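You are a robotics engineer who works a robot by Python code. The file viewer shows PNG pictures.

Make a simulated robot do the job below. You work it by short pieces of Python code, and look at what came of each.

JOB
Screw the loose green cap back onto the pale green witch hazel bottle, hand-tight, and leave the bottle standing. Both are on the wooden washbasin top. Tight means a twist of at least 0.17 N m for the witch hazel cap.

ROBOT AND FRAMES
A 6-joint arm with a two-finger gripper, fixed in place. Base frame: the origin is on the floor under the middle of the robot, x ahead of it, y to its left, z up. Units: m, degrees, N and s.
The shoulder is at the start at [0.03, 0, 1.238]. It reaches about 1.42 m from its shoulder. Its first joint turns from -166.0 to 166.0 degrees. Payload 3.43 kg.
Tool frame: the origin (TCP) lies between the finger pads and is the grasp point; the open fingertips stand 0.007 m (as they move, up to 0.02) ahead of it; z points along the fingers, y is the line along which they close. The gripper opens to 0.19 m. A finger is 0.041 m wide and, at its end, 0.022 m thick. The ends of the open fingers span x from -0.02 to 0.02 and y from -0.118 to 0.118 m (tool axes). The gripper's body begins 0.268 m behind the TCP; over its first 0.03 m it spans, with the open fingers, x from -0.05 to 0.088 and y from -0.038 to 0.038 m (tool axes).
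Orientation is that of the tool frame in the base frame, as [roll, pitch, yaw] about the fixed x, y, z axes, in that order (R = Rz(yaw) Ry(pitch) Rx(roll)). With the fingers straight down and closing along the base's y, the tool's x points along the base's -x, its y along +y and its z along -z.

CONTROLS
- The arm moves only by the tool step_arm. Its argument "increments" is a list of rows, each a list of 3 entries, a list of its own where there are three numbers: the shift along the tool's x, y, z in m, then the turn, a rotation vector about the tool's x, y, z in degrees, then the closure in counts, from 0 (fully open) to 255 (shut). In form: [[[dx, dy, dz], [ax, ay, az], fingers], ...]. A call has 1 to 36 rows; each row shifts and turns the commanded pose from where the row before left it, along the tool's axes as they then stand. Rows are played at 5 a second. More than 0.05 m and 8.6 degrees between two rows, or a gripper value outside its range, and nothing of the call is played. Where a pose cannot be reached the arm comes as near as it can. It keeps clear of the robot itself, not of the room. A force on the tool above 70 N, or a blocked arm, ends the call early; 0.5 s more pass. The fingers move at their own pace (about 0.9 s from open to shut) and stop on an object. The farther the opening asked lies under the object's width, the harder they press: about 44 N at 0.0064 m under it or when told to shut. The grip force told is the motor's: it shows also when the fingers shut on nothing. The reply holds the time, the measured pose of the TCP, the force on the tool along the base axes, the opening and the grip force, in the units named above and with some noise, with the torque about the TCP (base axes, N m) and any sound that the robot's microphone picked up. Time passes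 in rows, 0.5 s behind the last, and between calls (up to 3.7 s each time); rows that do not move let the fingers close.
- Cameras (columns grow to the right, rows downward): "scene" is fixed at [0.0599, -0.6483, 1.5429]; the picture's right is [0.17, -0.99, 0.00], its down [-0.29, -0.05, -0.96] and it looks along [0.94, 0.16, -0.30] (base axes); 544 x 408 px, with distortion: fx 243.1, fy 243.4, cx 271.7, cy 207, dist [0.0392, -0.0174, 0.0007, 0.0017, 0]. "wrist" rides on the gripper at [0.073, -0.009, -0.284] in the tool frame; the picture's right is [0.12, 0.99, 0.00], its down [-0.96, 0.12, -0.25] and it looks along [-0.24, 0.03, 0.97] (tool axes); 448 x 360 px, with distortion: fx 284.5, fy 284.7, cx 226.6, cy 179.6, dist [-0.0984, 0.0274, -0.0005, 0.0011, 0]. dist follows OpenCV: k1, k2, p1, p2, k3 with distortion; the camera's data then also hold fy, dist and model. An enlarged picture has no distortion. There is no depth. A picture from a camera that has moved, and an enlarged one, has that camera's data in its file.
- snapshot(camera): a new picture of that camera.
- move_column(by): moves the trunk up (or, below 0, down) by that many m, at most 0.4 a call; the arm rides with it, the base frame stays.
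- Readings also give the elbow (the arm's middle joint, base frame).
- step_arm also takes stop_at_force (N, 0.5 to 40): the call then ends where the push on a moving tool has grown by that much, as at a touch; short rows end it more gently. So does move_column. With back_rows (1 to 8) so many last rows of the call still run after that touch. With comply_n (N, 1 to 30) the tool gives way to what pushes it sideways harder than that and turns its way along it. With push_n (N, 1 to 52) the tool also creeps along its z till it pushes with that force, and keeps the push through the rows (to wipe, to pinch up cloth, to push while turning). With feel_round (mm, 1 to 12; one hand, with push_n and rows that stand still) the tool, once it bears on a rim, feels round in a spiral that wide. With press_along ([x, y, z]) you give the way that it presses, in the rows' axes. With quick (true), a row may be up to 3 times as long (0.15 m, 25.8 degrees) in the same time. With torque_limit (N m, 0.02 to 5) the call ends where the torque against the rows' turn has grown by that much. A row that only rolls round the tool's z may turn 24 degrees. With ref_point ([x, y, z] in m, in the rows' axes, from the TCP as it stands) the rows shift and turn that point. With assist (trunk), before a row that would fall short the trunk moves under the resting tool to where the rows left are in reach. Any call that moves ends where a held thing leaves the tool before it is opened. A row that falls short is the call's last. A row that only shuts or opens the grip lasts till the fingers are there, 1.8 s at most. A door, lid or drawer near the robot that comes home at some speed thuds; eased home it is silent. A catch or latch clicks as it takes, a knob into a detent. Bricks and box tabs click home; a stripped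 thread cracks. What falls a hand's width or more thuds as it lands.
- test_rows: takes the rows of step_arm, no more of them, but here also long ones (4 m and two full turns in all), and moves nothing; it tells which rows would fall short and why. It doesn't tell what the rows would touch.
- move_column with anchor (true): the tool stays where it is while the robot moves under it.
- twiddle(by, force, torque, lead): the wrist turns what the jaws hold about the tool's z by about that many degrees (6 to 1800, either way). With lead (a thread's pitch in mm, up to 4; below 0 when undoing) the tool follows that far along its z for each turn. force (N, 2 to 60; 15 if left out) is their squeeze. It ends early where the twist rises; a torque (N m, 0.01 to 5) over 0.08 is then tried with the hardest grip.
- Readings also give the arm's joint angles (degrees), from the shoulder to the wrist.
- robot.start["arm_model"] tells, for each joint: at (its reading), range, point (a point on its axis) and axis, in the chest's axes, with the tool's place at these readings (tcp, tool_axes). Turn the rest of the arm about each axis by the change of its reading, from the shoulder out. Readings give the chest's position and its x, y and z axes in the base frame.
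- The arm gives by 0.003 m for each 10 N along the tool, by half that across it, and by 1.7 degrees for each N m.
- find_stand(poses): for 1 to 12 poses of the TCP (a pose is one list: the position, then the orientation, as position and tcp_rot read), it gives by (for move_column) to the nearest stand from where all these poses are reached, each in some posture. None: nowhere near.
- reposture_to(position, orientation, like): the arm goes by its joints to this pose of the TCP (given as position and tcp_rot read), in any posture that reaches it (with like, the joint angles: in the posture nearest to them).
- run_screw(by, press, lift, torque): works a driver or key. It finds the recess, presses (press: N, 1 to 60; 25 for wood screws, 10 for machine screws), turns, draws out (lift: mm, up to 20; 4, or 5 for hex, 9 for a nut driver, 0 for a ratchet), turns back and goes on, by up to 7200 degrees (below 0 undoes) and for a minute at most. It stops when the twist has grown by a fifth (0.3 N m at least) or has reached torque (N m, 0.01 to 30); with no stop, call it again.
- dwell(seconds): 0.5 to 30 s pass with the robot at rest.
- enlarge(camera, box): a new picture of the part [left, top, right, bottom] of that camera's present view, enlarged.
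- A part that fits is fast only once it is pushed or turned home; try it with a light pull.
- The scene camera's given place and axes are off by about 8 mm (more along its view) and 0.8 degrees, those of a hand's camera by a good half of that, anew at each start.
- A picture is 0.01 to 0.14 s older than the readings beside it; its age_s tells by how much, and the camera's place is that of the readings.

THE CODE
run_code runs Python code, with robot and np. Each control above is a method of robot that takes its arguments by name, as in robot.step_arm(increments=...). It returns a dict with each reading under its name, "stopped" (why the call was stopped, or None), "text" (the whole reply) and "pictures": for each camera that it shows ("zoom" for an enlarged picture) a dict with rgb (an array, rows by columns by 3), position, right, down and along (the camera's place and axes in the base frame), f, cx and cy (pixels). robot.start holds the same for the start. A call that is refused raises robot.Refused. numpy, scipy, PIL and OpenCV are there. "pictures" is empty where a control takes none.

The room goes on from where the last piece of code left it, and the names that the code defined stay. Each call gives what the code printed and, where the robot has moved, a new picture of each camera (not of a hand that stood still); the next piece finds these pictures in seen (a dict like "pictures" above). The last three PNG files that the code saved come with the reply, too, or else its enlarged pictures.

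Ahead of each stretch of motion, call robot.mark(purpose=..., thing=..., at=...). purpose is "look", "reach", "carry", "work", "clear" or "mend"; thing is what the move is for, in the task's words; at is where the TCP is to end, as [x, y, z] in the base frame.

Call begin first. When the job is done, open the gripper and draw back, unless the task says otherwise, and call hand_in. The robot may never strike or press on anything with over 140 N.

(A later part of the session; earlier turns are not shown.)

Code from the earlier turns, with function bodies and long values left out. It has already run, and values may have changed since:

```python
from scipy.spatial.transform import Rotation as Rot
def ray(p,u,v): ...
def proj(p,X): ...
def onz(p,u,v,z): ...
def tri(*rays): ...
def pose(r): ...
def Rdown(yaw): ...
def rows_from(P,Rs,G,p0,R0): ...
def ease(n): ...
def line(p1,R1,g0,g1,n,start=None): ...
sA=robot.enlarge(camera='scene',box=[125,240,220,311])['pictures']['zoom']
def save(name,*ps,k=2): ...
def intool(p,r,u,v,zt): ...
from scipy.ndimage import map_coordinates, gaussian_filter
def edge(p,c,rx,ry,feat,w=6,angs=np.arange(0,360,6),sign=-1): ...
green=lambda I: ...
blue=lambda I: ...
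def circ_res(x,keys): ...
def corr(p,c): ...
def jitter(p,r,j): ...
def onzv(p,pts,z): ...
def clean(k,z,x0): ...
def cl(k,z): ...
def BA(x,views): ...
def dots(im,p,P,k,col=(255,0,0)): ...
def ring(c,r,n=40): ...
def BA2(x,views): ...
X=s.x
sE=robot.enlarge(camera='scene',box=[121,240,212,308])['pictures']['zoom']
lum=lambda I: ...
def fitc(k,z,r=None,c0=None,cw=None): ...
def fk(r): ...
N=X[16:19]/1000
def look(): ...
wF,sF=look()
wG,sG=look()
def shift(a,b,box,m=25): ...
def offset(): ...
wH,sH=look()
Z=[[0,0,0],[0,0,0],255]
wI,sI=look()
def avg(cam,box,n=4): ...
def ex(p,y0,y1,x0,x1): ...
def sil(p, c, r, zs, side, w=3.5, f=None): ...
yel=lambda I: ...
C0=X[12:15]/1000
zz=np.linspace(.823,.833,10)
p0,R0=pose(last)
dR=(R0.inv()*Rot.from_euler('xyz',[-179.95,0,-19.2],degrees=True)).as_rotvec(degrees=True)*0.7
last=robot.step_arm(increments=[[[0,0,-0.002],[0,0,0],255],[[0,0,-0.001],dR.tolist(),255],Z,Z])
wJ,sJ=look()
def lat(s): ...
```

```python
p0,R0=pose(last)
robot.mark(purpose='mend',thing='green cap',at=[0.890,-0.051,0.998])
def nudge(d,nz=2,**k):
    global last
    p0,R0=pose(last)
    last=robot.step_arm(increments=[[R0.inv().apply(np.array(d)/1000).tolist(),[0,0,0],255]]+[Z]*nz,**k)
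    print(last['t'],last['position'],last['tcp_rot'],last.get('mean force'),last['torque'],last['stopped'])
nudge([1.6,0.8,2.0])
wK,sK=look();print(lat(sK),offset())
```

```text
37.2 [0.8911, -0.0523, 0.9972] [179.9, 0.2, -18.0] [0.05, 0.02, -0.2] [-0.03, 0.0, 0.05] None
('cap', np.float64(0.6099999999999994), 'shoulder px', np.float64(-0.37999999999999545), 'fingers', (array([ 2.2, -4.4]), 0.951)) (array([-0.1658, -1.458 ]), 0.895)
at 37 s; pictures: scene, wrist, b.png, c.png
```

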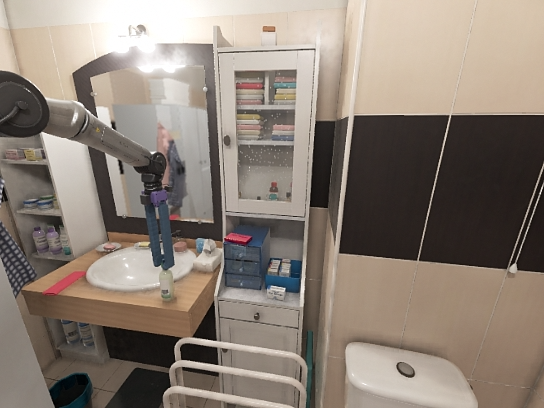

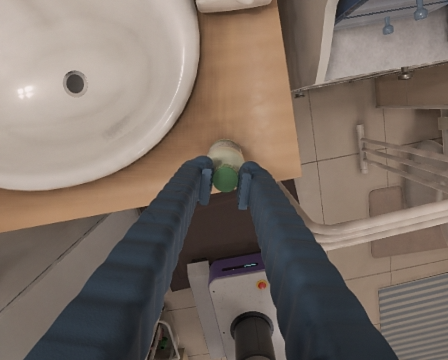

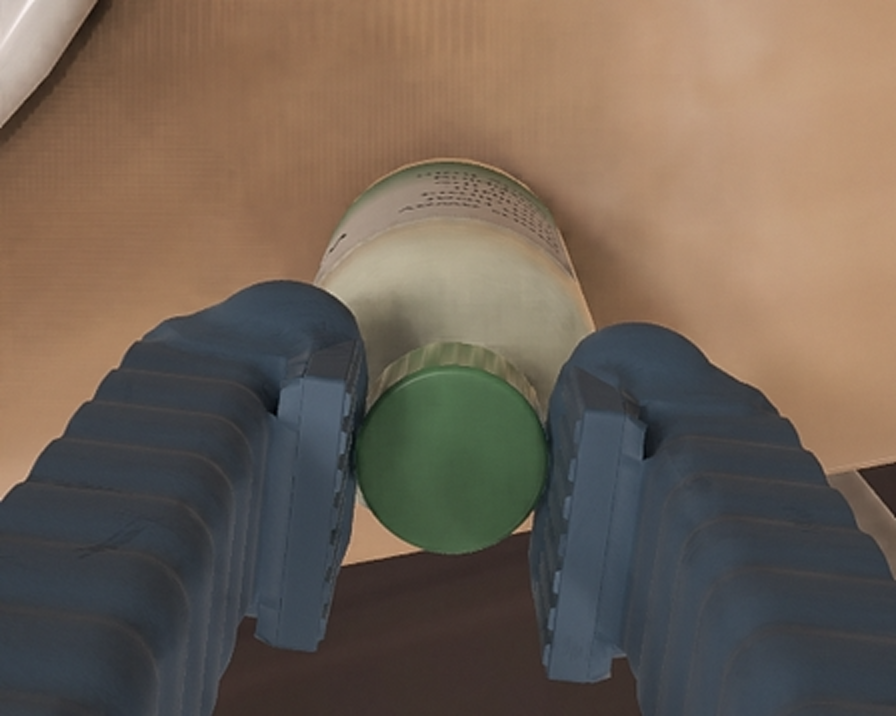

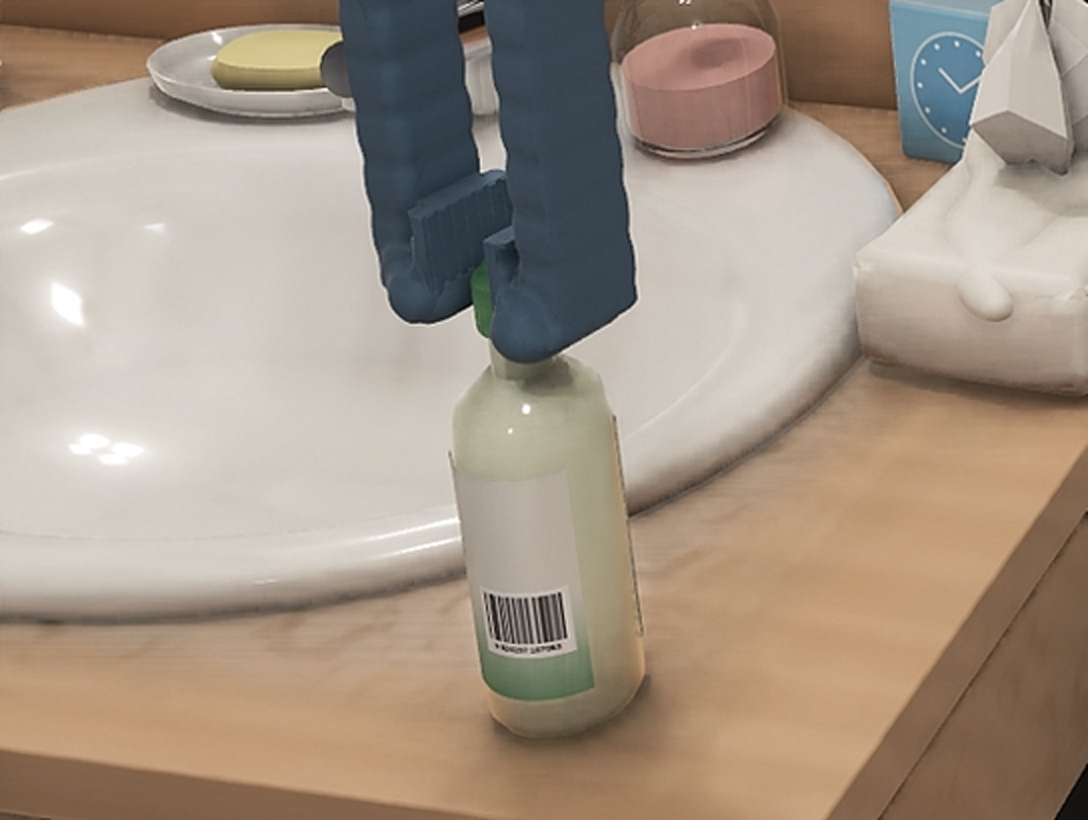

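```python
QF=corr(wF,X[:6]);nF=np.array([891.31,-50.48]);cF=np.array([889.21,-50.75])
def polar(w,c,z,angs,rr,f=lum):
    I=gaussian_filter(f(w['rgb'].astype(float)),.6);a=np.radians(angs-18.3)
    P=np.stack([c[0]+np.outer(np.cos(a),rr),c[1]+np.outer(np.sin(a),rr),np.full((len(a),len(rr)),z*1000)],-1).reshape(-1,3)/1000
    return map_coordinates(I,proj(QF,P)[:,::-1].T,order=3).reshape(len(a),len(rr))
rr=np.arange(22,31,.05);angs=np.arange(-80,81,1.)
def pv(w,c,z): return np.stack([polar(w,c,z,angs,rr,lambda I:I[...,k]) for k in range(3)],-1).clip(0,255)
save('a.png',pv(wF,nF,.825),pv(wK,nF+[-2,1.8],.825),pv(wF,nF,.915),pv(wK,nF+[-2,1.8],.915),k=2)
def arcshift(w,z,dz,angs,rr,f):
    def g(w,c,z):
        A=np.gradient(gaussian_filter(polar(w,c,z,angs,rr,f),(3,1)),axis=1);A-=A.mean(1,keepdims=True);return A/np.linalg.norm(A,axis=1,keepdims=True)
    T=g(wF,nF,z)
    from scipy.optimize import minimize
    best=min((minimize(lambda d:-(T*g(w,nF+d,z-dz)).sum()/len(angs),d0,method='Nelder-Mead',options=dict(xatol=.02,fatol=1e-4,initial_simplex=[d0,np.add(d0,[.5,0]),np.add(d0,[0,.5])])) for d0 in ([-2.1,-.3],[-2,1.5],[-3,-1])),key=lambda s:s.fun)
    return best.x,-best.fun
def off2(w,dz):
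    a,qa=arcshift(w,.825,dz,np.arange(-60,61,2.),np.arange(24.5,29,.1),lum)
    b,qb=arcshift(w,.915,dz,np.arange(-45,66,2.),np.arange(24.5,28,.1),lambda I:I[...,2]-I[...,0])
    return dict(base=(cF-nF-a).round(2),label=(cF-nF-b).round(2),neck=(cF-nF-(b+(b-a)*.64)).round(2),q=(round(qa,2),round(qb,2)))
for nm,w,dz in(('G',wG,0),('H',wH,0),('I',wI,0),('J',wJ,.0003),('K',wK,.0018)):
    o=off2(w,dz);print(nm,o,'lat',o['neck']@[.583,-.812])
```

```text
G {'base': array([0.93, 0.47]), 'label': array([0.97, 0.51]), 'neck': array([0.99, 0.54]), 'q': (np.float64(0.99), np.float64(0.98))} lat 0.1386899999999999
H {'base': array([ 1.17, -0.66]), 'label': array([ 1.23, -0.62]), 'neck': array([ 1.27, -0.59]), 'q': (np.float64(0.99), np.float64(0.97))} lat 1.21949
I {'base': array([ 0.68, -0.93]), 'label': array([ 0.59, -2.14]), 'neck': array([ 0.52, -2.91]), 'q': (np.float64(0.95), np.float64(0.97))} lat 2.6660800000000004
J {'base': array([-1.62, -1.76]), 'label': array([-0.18, -1.72]), 'neck': array([ 0.74, -1.7 ]), 'q': (np.float64(0.95), np.float64(0.97))} lat 1.81182
K {'base': array([ 0.07, -1.82]), 'label': array([ 0.37, -1.22]), 'neck': array([ 0.56, -0.83]), 'q': (np.float64(0.96), np.float64(0.98))} lat 1.00044
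at 37 s; pictures: a.png
```

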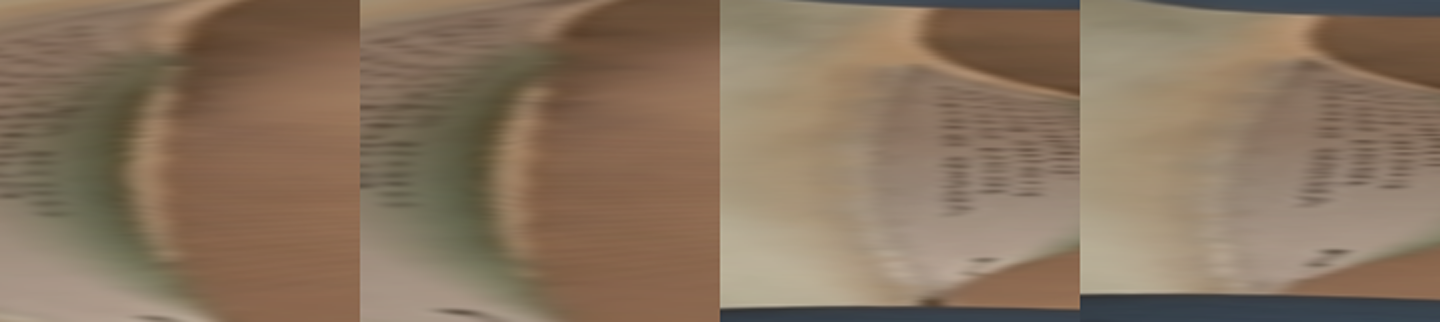

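```python
robot.mark(purpose='carry',thing='green cap',at=[0.8905,-0.0512,0.985])
nudge([-0.32,0.75,-0.8],nz=1)
def meas(dz):
    w,s=look();o=off2(w,dz);e=o['neck']-[.24,-.08];print(o,'\nerr',e,'lat',round(e@[.583,-.812],2),lat(s));return e
e=meas(.0012)
```

```text
38.1 [0.89, -0.0503, 0.9979] [179.9, 0.3, -18.0] None [0.04, 0.0, -0.01] None
{'base': array([-0.94, -0.8 ]), 'label': array([-0.7 , -0.14]), 'neck': array([-0.55,  0.28]), 'q': (np.float64(0.96), np.float64(0.97))} 
err [-0.79  0.36] lat -0.75 ('cap', np.float64(-0.9500000000000011), 'shoulder px', np.float64(-0.3400000000000034), 'fingers', (array([ 0. , -2.6]), 0.956))
at 38 s; pictures: scene, wrist, b.png, c.png
```

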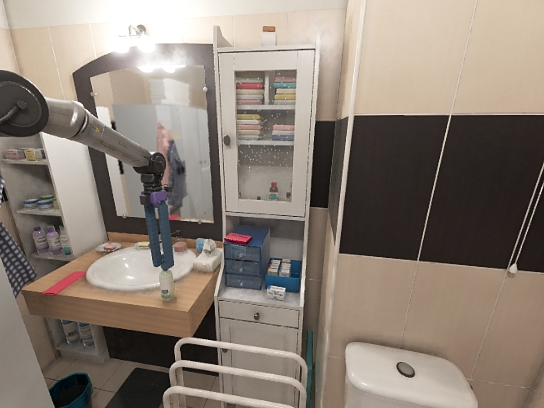

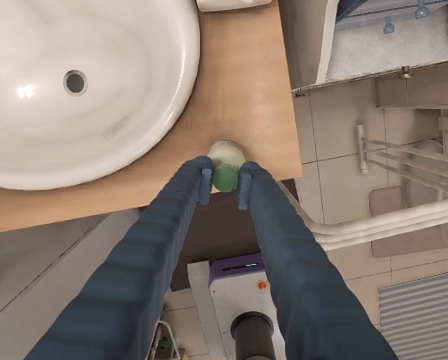

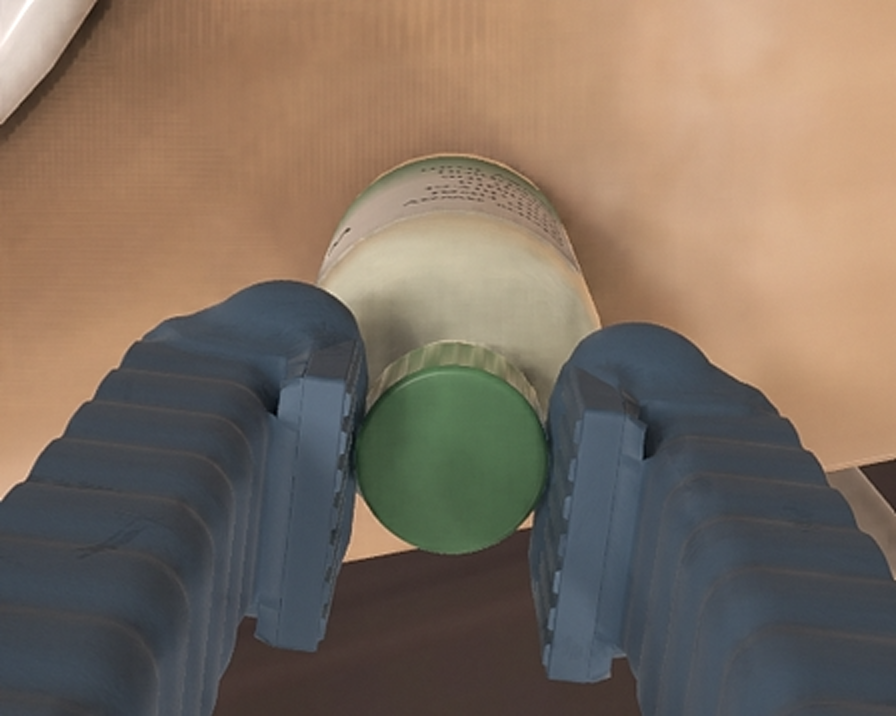

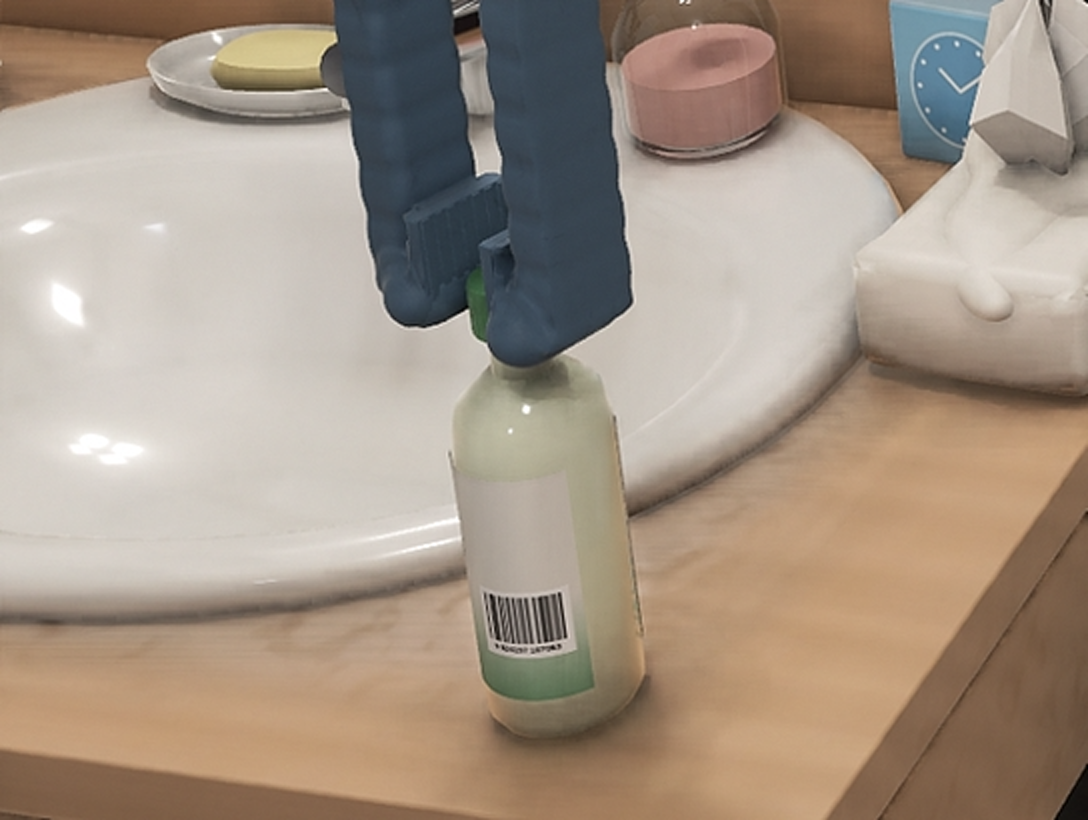

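```python
nudge([0.6,-0.2,-0.6],nz=1)
e=meas(.0006)
```

```text
38.5 [0.8899, -0.0504, 0.998] [179.9, 0.2, -18.0] None [0.02, -0.02, 0.01] None
{'base': array([-0.93, -0.88]), 'label': array([-0.68, -0.24]), 'neck': array([-0.52,  0.17]), 'q': (np.float64(0.96), np.float64(0.98))} 
err [-0.76  0.25] lat -0.65 ('cap', np.float64(-0.75), 'shoulder px', np.float64(-0.3499999999999943), 'fingers', (array([ 0.2, -2.4]), 0.954))
at 39 s; pictures: scene, wrist, b.png, c.png
```

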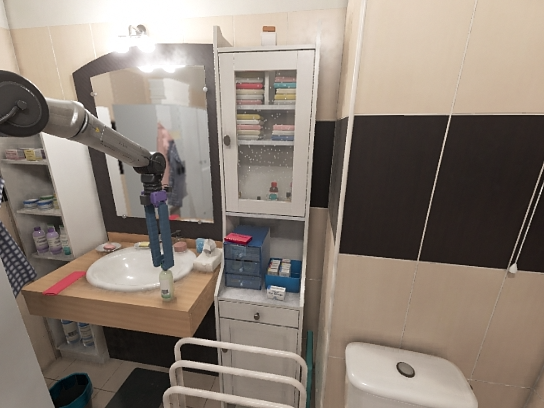

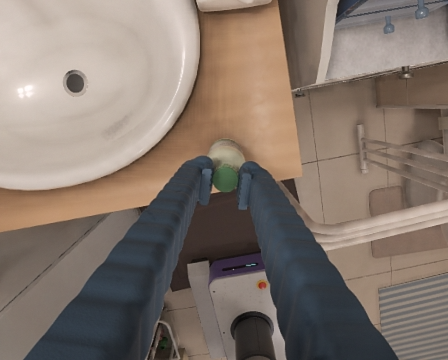

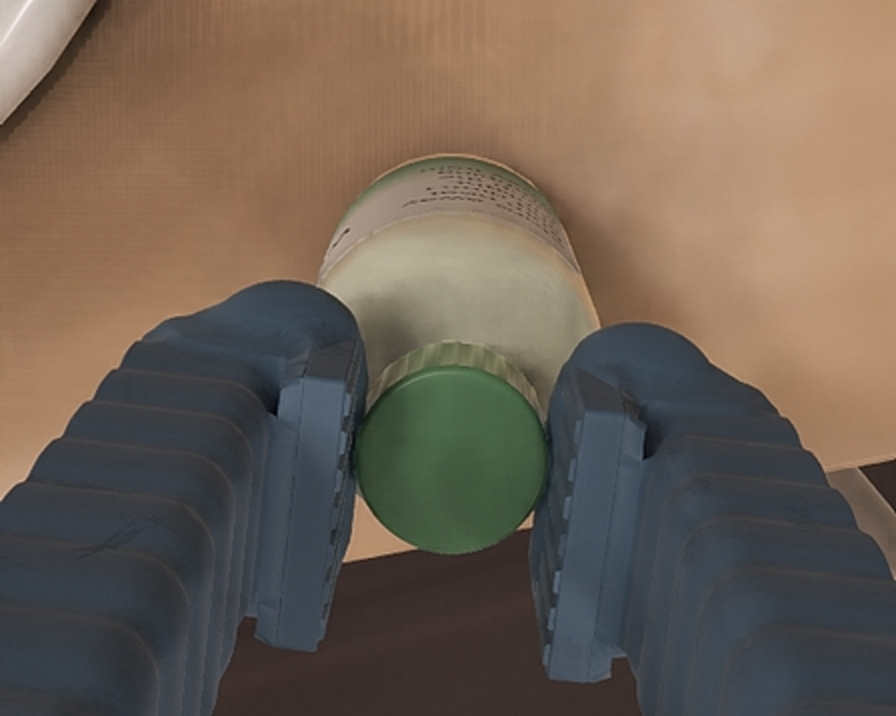

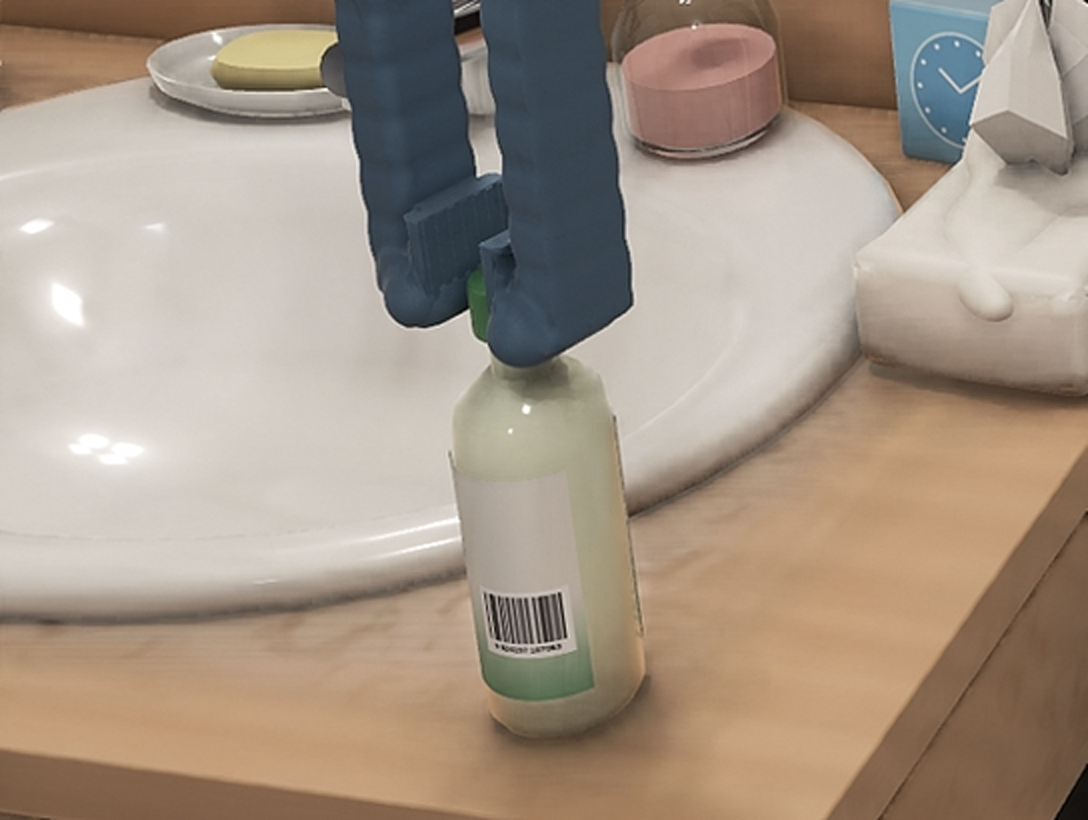

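```python
nudge([0.2,-0.03,-0.9],nz=3)
e=meas(.0002)
```

```text
39.4 [0.8916, -0.0502, 0.9956] [179.9, 0.3, -18.0] [-0.19, -0.26, 0.1] [0.0, -0.01, 0.04] None
{'base': array([ 0.15, -0.93]), 'label': array([ 0.46, -0.22]), 'neck': array([0.66, 0.23]), 'q': (np.float64(0.94), np.float64(0.97))} 
err [0.42 0.31] lat -0.01 ('cap', np.float64(-0.13000000000000078), 'shoulder px', np.float64(-0.3100000000000023), 'fingers', (array([ 1.2, -1.8]), 0.955))
at 39 s; pictures: scene, wrist, b.png, c.png
```

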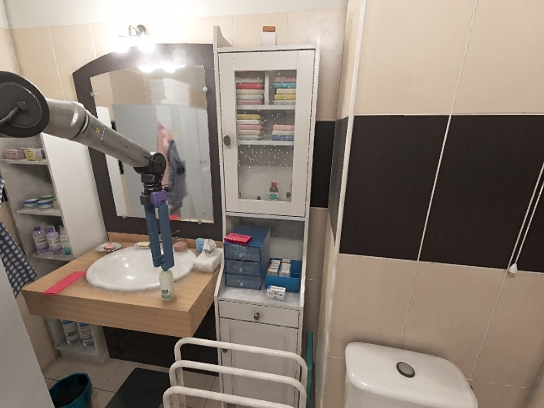

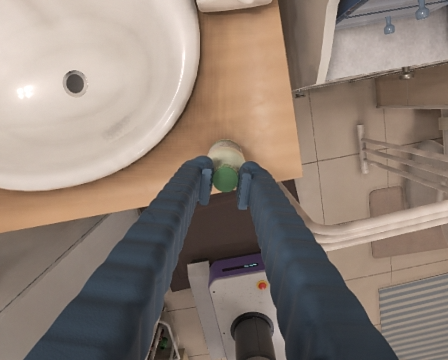

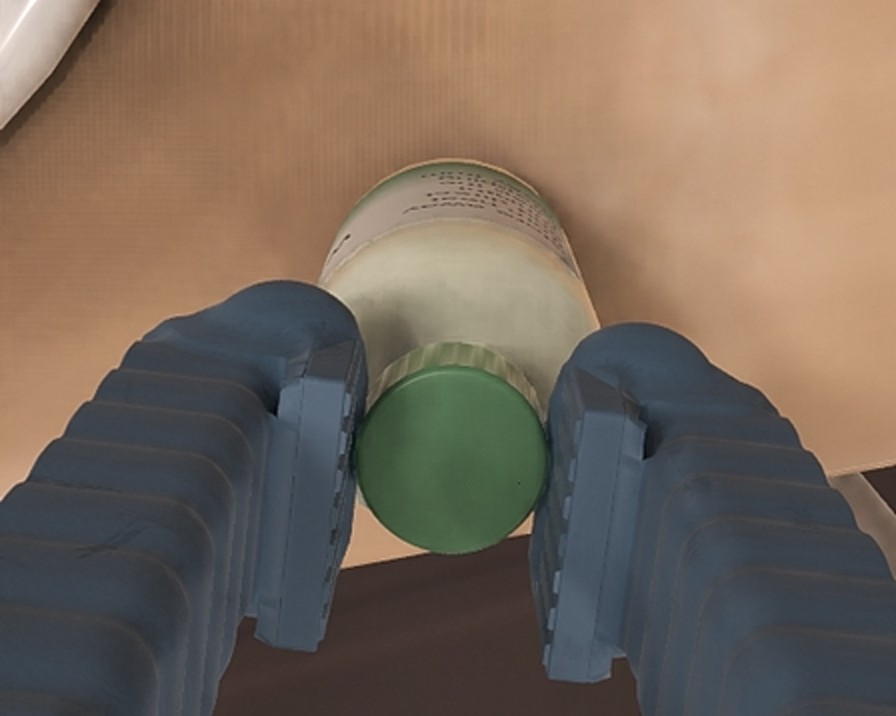

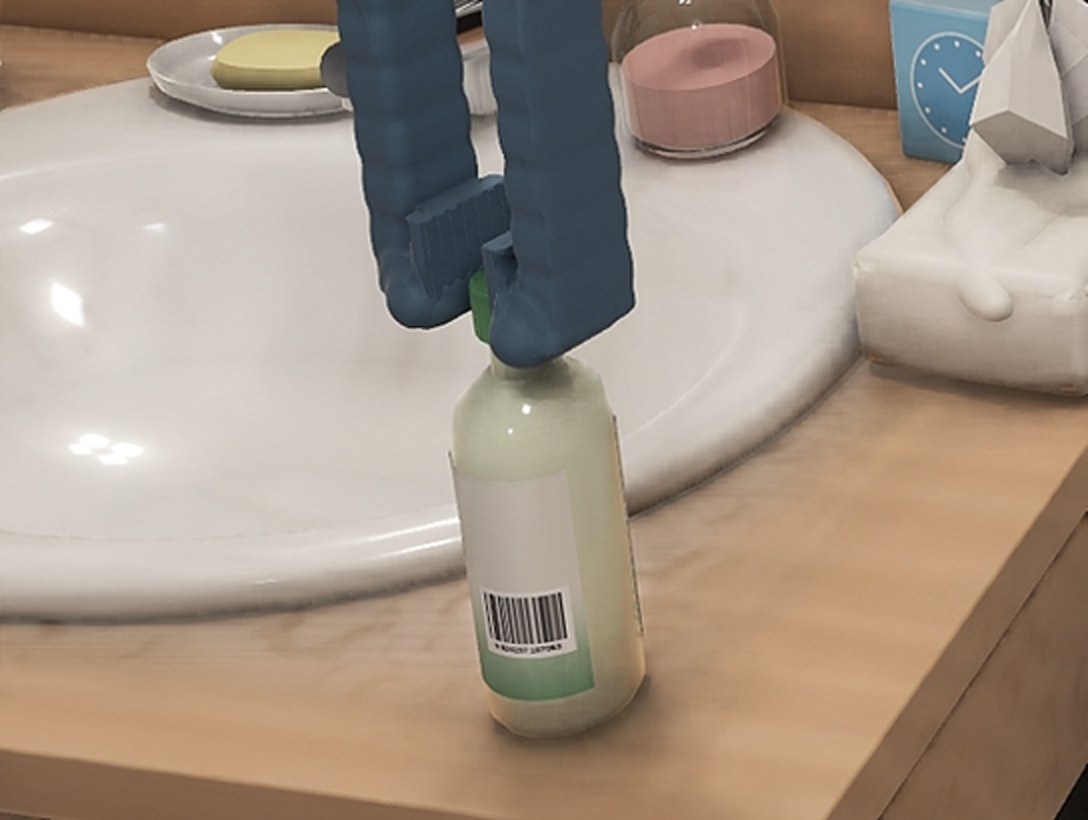

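```python
p0,R0=pose(last)
row=[R0.inv().apply(np.array([-0.08,-0.06,-0.9])/1000).tolist(),[0,0,0],255]
last=robot.step_arm(increments=[row]*3+[Z]*3);print(last['text'])
e=meas(-.001)
```

```text
t: 40.9
position: [0.8898, -0.0509, 0.9941]
tcp_rot: [179.9, 0.2, -18.0]
wrist_force: [0.1, 0.1, 0.7]
mean force: [0.75, -0.36, 3.22]
torque: [-0.05, -0.03, 0.01]
opening: 0.0282
grasp_force: 43.5
joint angles: [3.3, 49.3, 0.0, 69.0, -0.2, 61.8, -165.3]
elbow: [0.49, -0.0249, 1.5778]
joints allow a turn about the tool's z of: [330.0, 0.0]
trunk travel left (down, up): [-0.215, 0.225]
chest position: [0.002, 0.001, 1.2376]
chest axes: [[1.0, 0.0, -0.0011], [0.0, 1.0, 0.0], [0.0011, 0.0, 1.0]]
{'base': array([-0.09, -0.86]), 'label': array([ 0.18, -0.2 ]), 'neck': array([0.35, 0.23]), 'q': (np.float64(0.95), np.float64(0.98))} 
err [0.11 0.31] lat -0.19 ('cap', np.float64(-0.4299999999999997), 'shoulder px', np.float64(-0.4899999999999807), 'fingers', (array([1.2, 0.6]), 0.958))
at 41 s; pictures: scene, wrist, b.png, c.png
```

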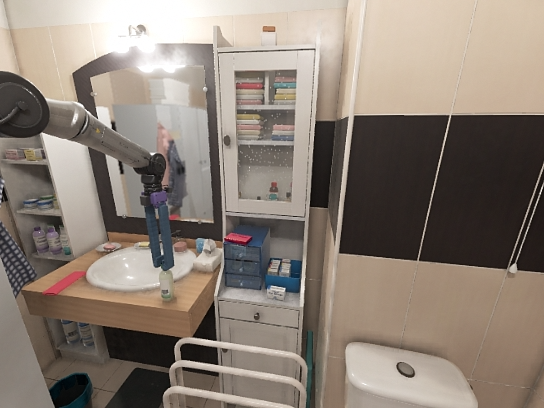

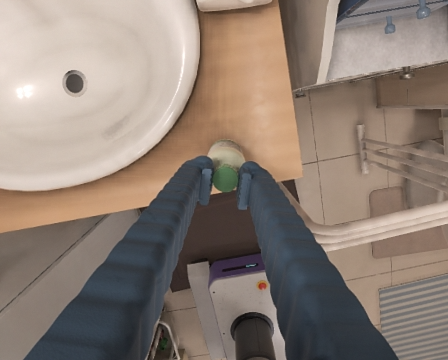

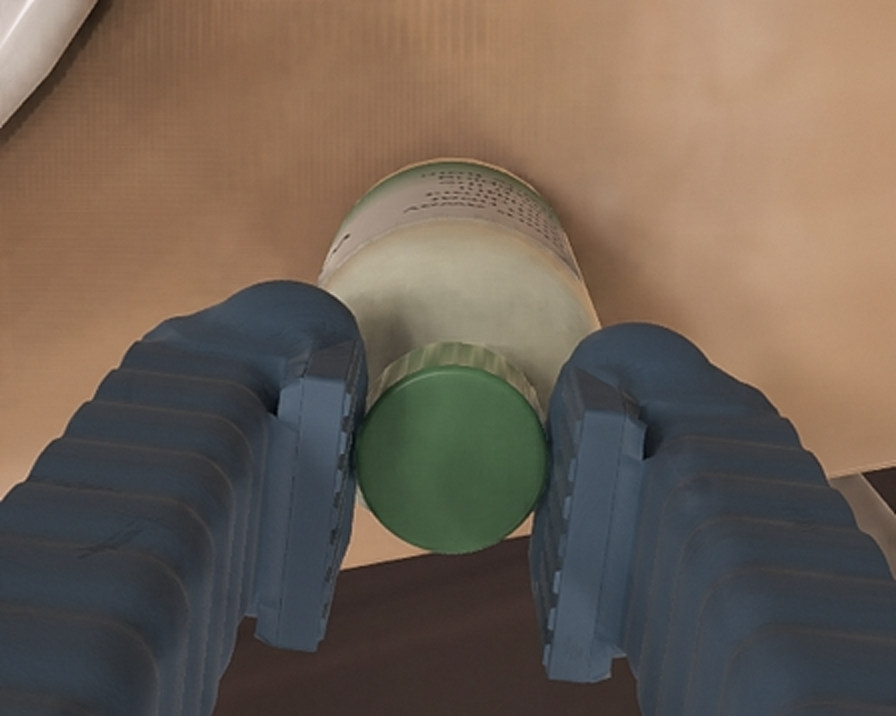

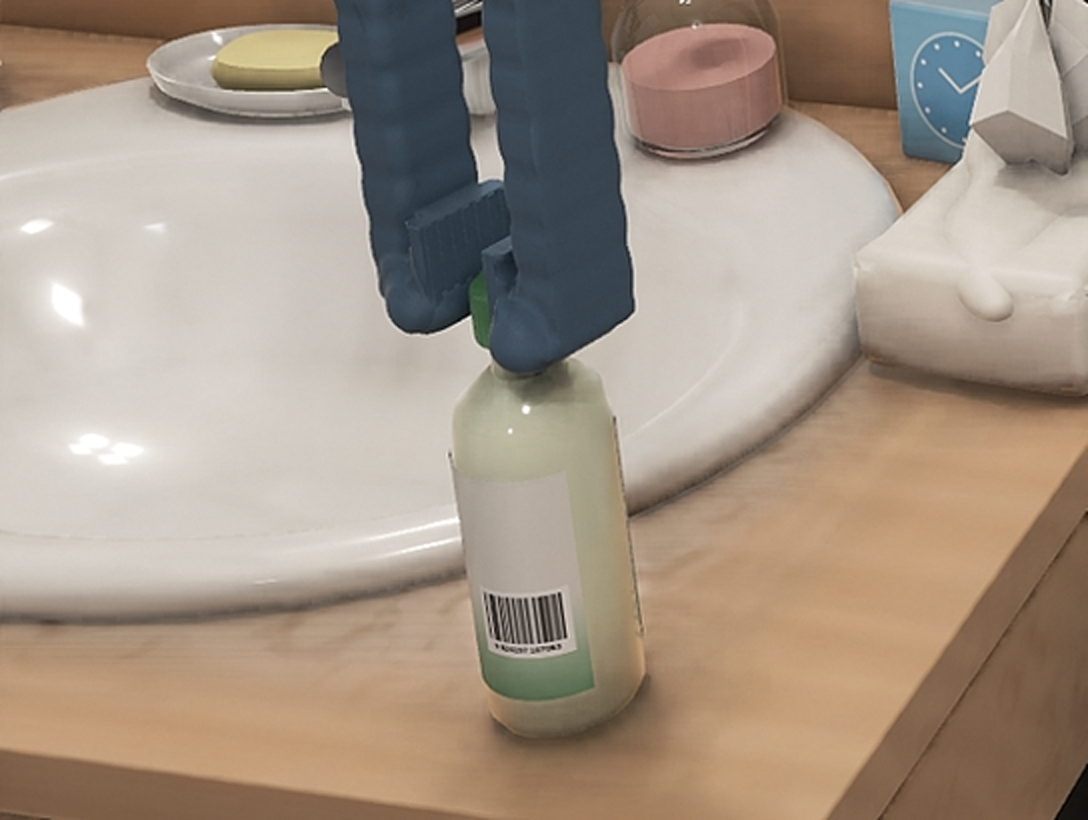

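```python
REF=[0.0037,0,0.015]
robot.mark(purpose='work',thing='green cap',at=[0.8967,-0.0497,0.993])
last=robot.step_arm(increments=[[[0,0,0],[0,0,8.4],255]]*15,push_n=4,torque_limit=0.2,ref_point=REF);print(last['text'])
wL,sL=look();print(ex(sL,208,222,220,232)-226.35,shift(sK,sL,(238,290,292,330)))
```

```text
t: 44.3
position: [0.897, -0.0497, 0.984]
tcp_rot: [179.9, -0.4, -144.0]
wrist_force: [-0.9, 0.5, 4.7]
torque: [0.0, 0.0, 0.02]
opening: 0.0282
grasp_force: 44.0
joint angles: [3.1, 50.6, 0.0, 67.8, -0.3, 61.9, -38.9]
elbow: [0.497, -0.0267, 1.5663]
joints allow a turn about the tool's z of: [210.0, -130.0]
trunk travel left (down, up): [-0.215, 0.225]
chest position: [0.0018, 0.001, 1.2376]
chest axes: [[1.0, 0.0, -0.0009], [0.0, 1.0, 0.0], [0.0009, 0.0, 1.0]]
-0.5900000000000034 (array([-7.2, -3.4]), 0.285)
at 44 s; pictures: scene, wrist, b.png, c.png
```

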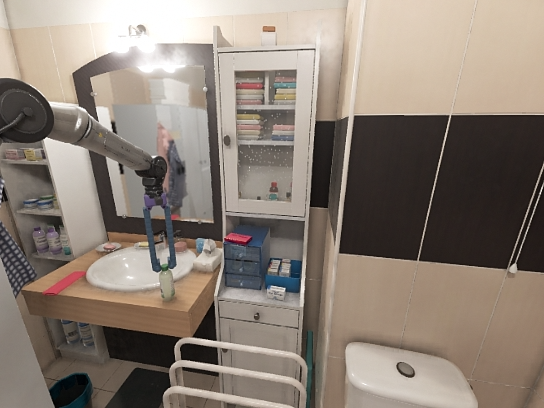

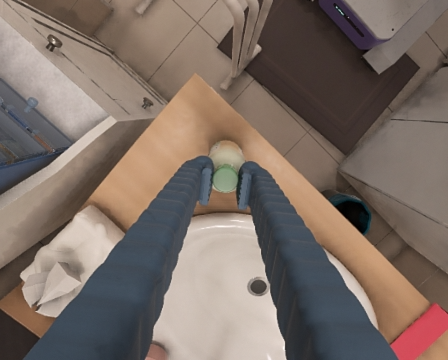

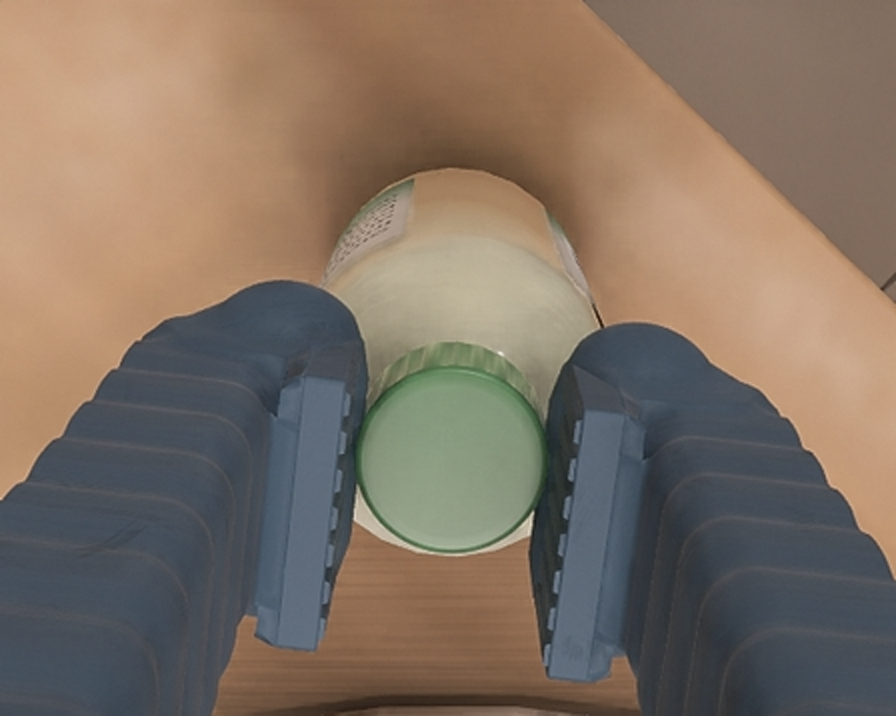

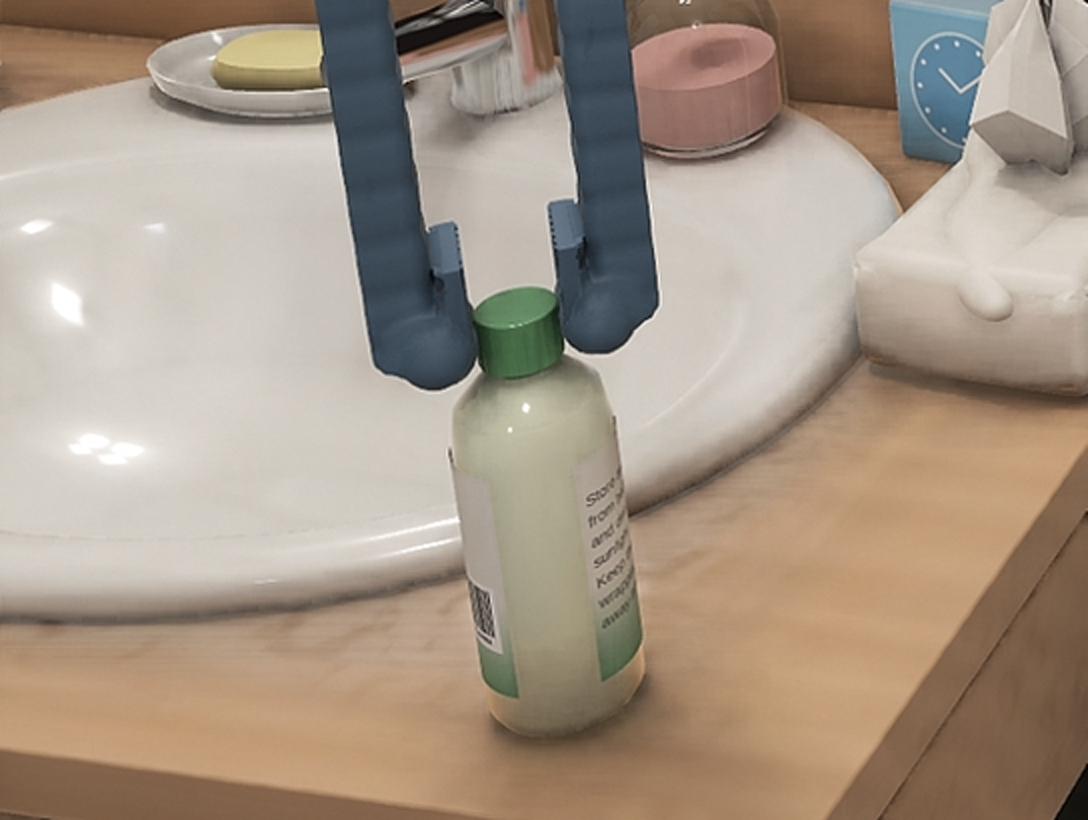

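```python
rL=last
robot.mark(purpose='work',thing='green cap',at=[0.897,-0.0497,0.983])
last=robot.step_arm(increments=[Z]*5,push_n=24);print(last['text'])
wM,sM=look()
def state(s,w):print('shoulder px',round(ex(s,210,222,218,234)-ex(sL,210,222,218,234),2),'glint',shift(sL,s,(250,198,270,220),m=10),'cap in hand',shift(wL,w,(200,165,255,200),m=8))
state(sM,wM)
```

```text
t: 45.5
position: [0.897, -0.0497, 0.984]
tcp_rot: [-179.9, -0.4, -144.1]
wrist_force: [-1.2, 0.6, 24.2]
mean force: [-0.64, -0.13, 19.56]
torque: [0.02, 0.15, 0.01]
opening: 0.0282
grasp_force: 43.3
joint angles: [3.1, 50.7, 0.0, 67.7, -0.3, 61.8, -38.9]
elbow: [0.4992, -0.0256, 1.5649]
joints allow a turn about the tool's z of: [210.0, -130.0]
trunk travel left (down, up): [-0.215, 0.225]
chest position: [0.0001, -0.001, 1.2371]
chest axes: [[1.0, 0.0, 0.0004], [0.0, 1.0, -0.0001], [-0.0004, 0.0001, 1.0]]
shoulder px -0.02 glint (array([0. , 0.2]), 0.995) cap in hand (array([0., 0.]), 0.998)
at 46 s; pictures: scene, wrist, b.png, c.png
```

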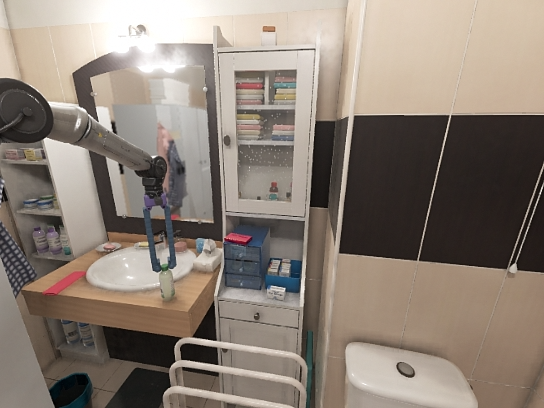

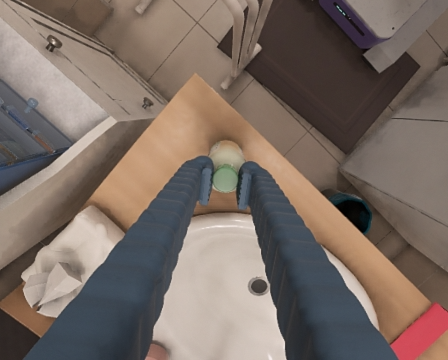

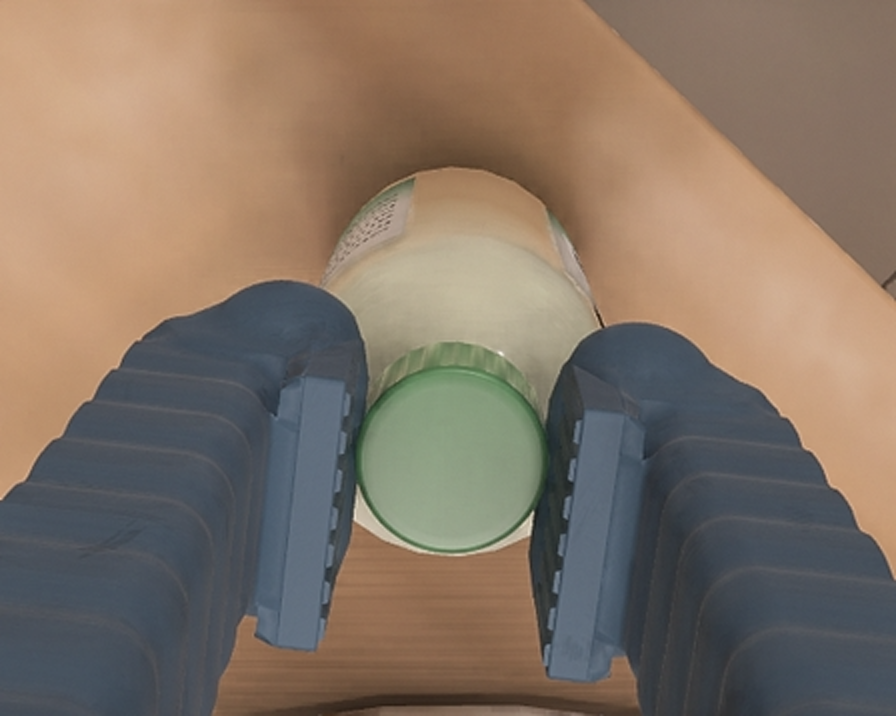

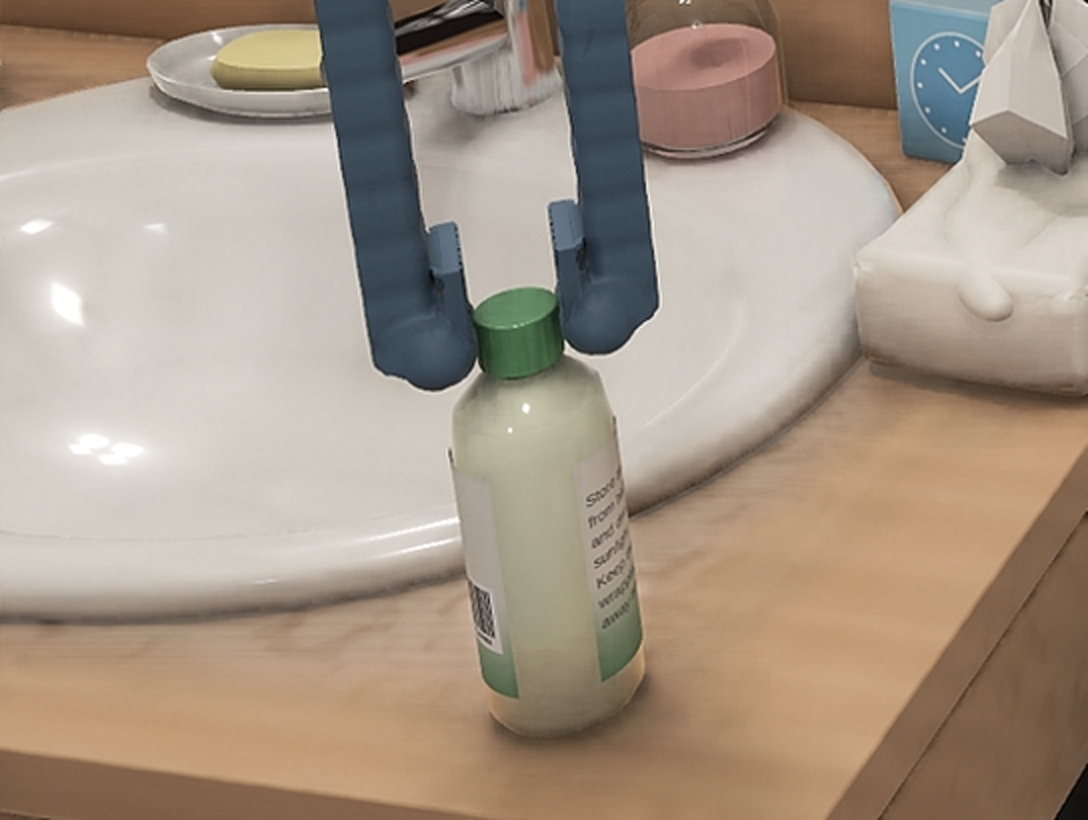

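```python
robot.mark(purpose='work',thing='green cap',at=[0.8965,-0.0546,0.983])
last=robot.step_arm(increments=[[[0,0,0],[0,0,8.4],255]]*10,push_n=25,torque_limit=0.24,ref_point=REF);print(last['text'])
wN,sN=look();state(sN,wN);print(shift(sM,sN,(285,235,315,335)))
```

```text
t: 47.9
position: [0.896, -0.054, 0.9834]
tcp_rot: [179.8, 0.1, 132.0]
wrist_force: [-1.9, 2.3, 22.8]
torque: [0.01, 0.12, 0.0]
opening: 0.0282
grasp_force: 43.9
joint angles: [3.6, 50.6, 0.0, 68.2, 0.0, 61.2, 44.4]
elbow: [0.498, -0.0296, 1.5648]
joints allow a turn about the tool's z of: [120.0, -210.0]
trunk travel left (down, up): [-0.215, 0.225]
chest position: [-0.0002, -0.0009, 1.237]
chest axes: [[1.0, 0.0, 0.0007], [0.0, 1.0, -0.0002], [-0.0007, 0.0002, 1.0]]
shoulder px 0.6 glint (array([10., 10.]), 0.17) cap in hand (array([0.2, 0. ]), 0.614)
(array([0.2, 0. ]), 0.98)
at 48 s; pictures: scene, wrist, b.png, c.png
```

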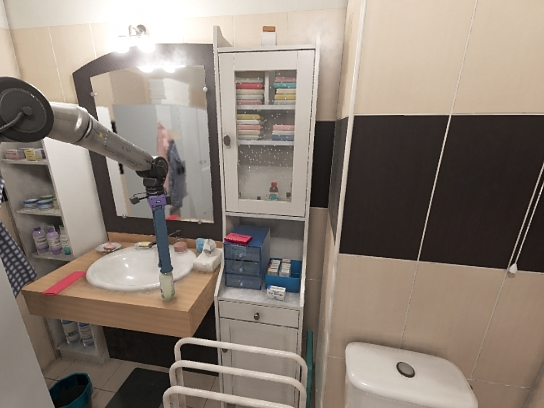

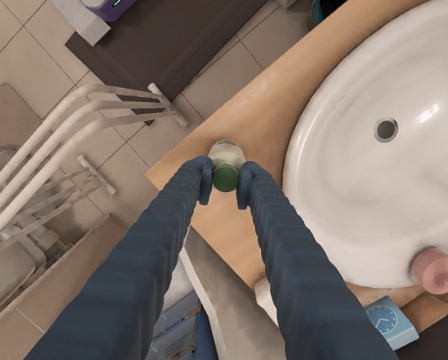

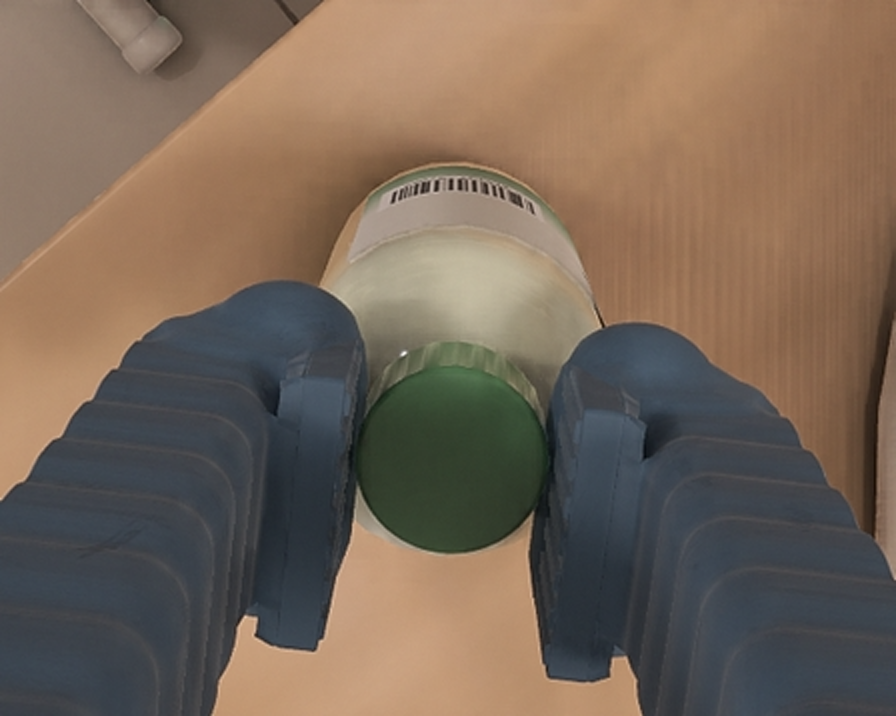

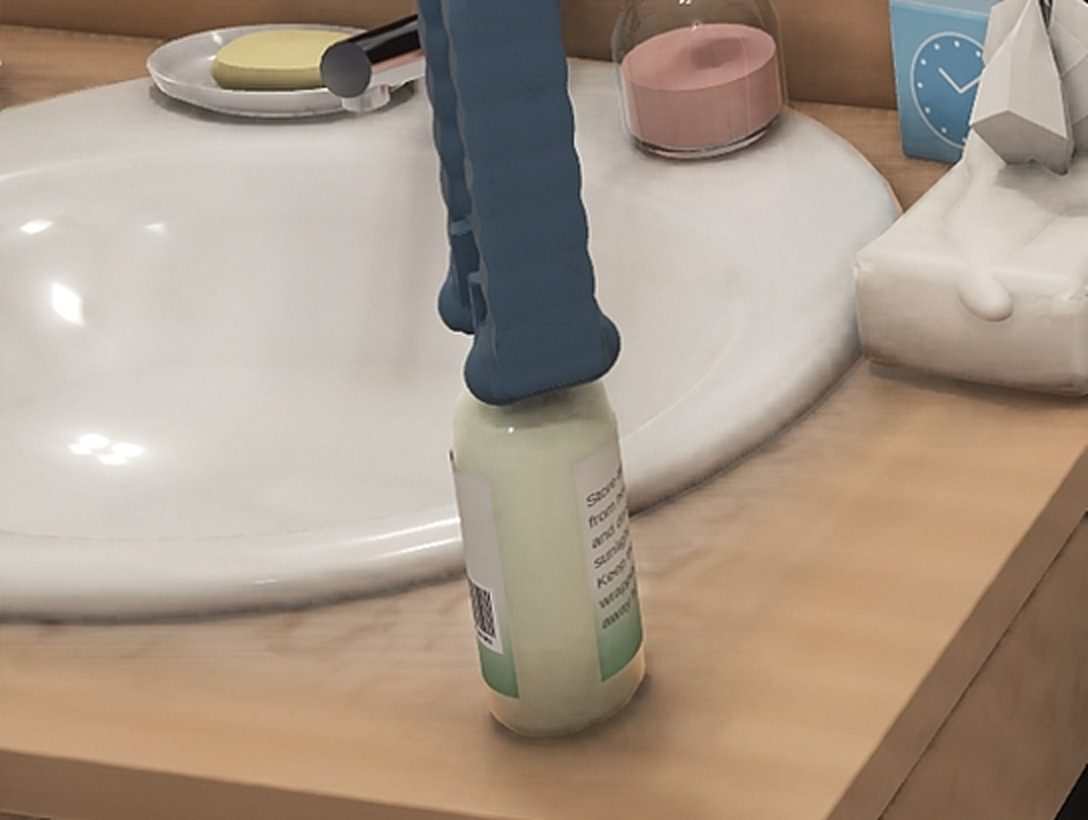

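```python
robot.mark(purpose='work',thing='green cap',at=[0.890,-0.052,0.982])
last=robot.step_arm(increments=[[[0,0,0],[0,0,8.1],255]]*15,push_n=25,torque_limit=0.24,ref_point=[0.0035,0,0.015]);print(last['text'])
wO,sO=look();state(sO,wO);print(shift(sM,sO,(285,235,315,335)))
```

```text
t: 51.3
position: [0.8904, -0.0521, 0.9806]
tcp_rot: [180.0, -0.5, 10.3]
wrist_force: [-0.5, 3.1, 25.9]
torque: [0.02, -0.11, 0.03]
opening: 0.0282
grasp_force: 43.1
joint angles: [3.5, 49.9, 0.0, 69.9, 0.2, 59.9, 166.1]
elbow: [0.4929, -0.0279, 1.572]
joints allow a turn about the tool's z of: [0.0, -330.0]
trunk travel left (down, up): [-0.215, 0.225]
chest position: [0.0001, -0.0009, 1.2371]
chest axes: [[1.0, 0.0, 0.0004], [0.0, 1.0, -0.0002], [-0.0004, 0.0002, 1.0]]
shoulder px 0.78 glint (array([0.6, 0. ]), 0.905) cap in hand (array([0. , 0.2]), 0.706)
(array([0.4, 0. ]), 0.972)
at 51 s; pictures: scene, wrist, b.png, c.png
```

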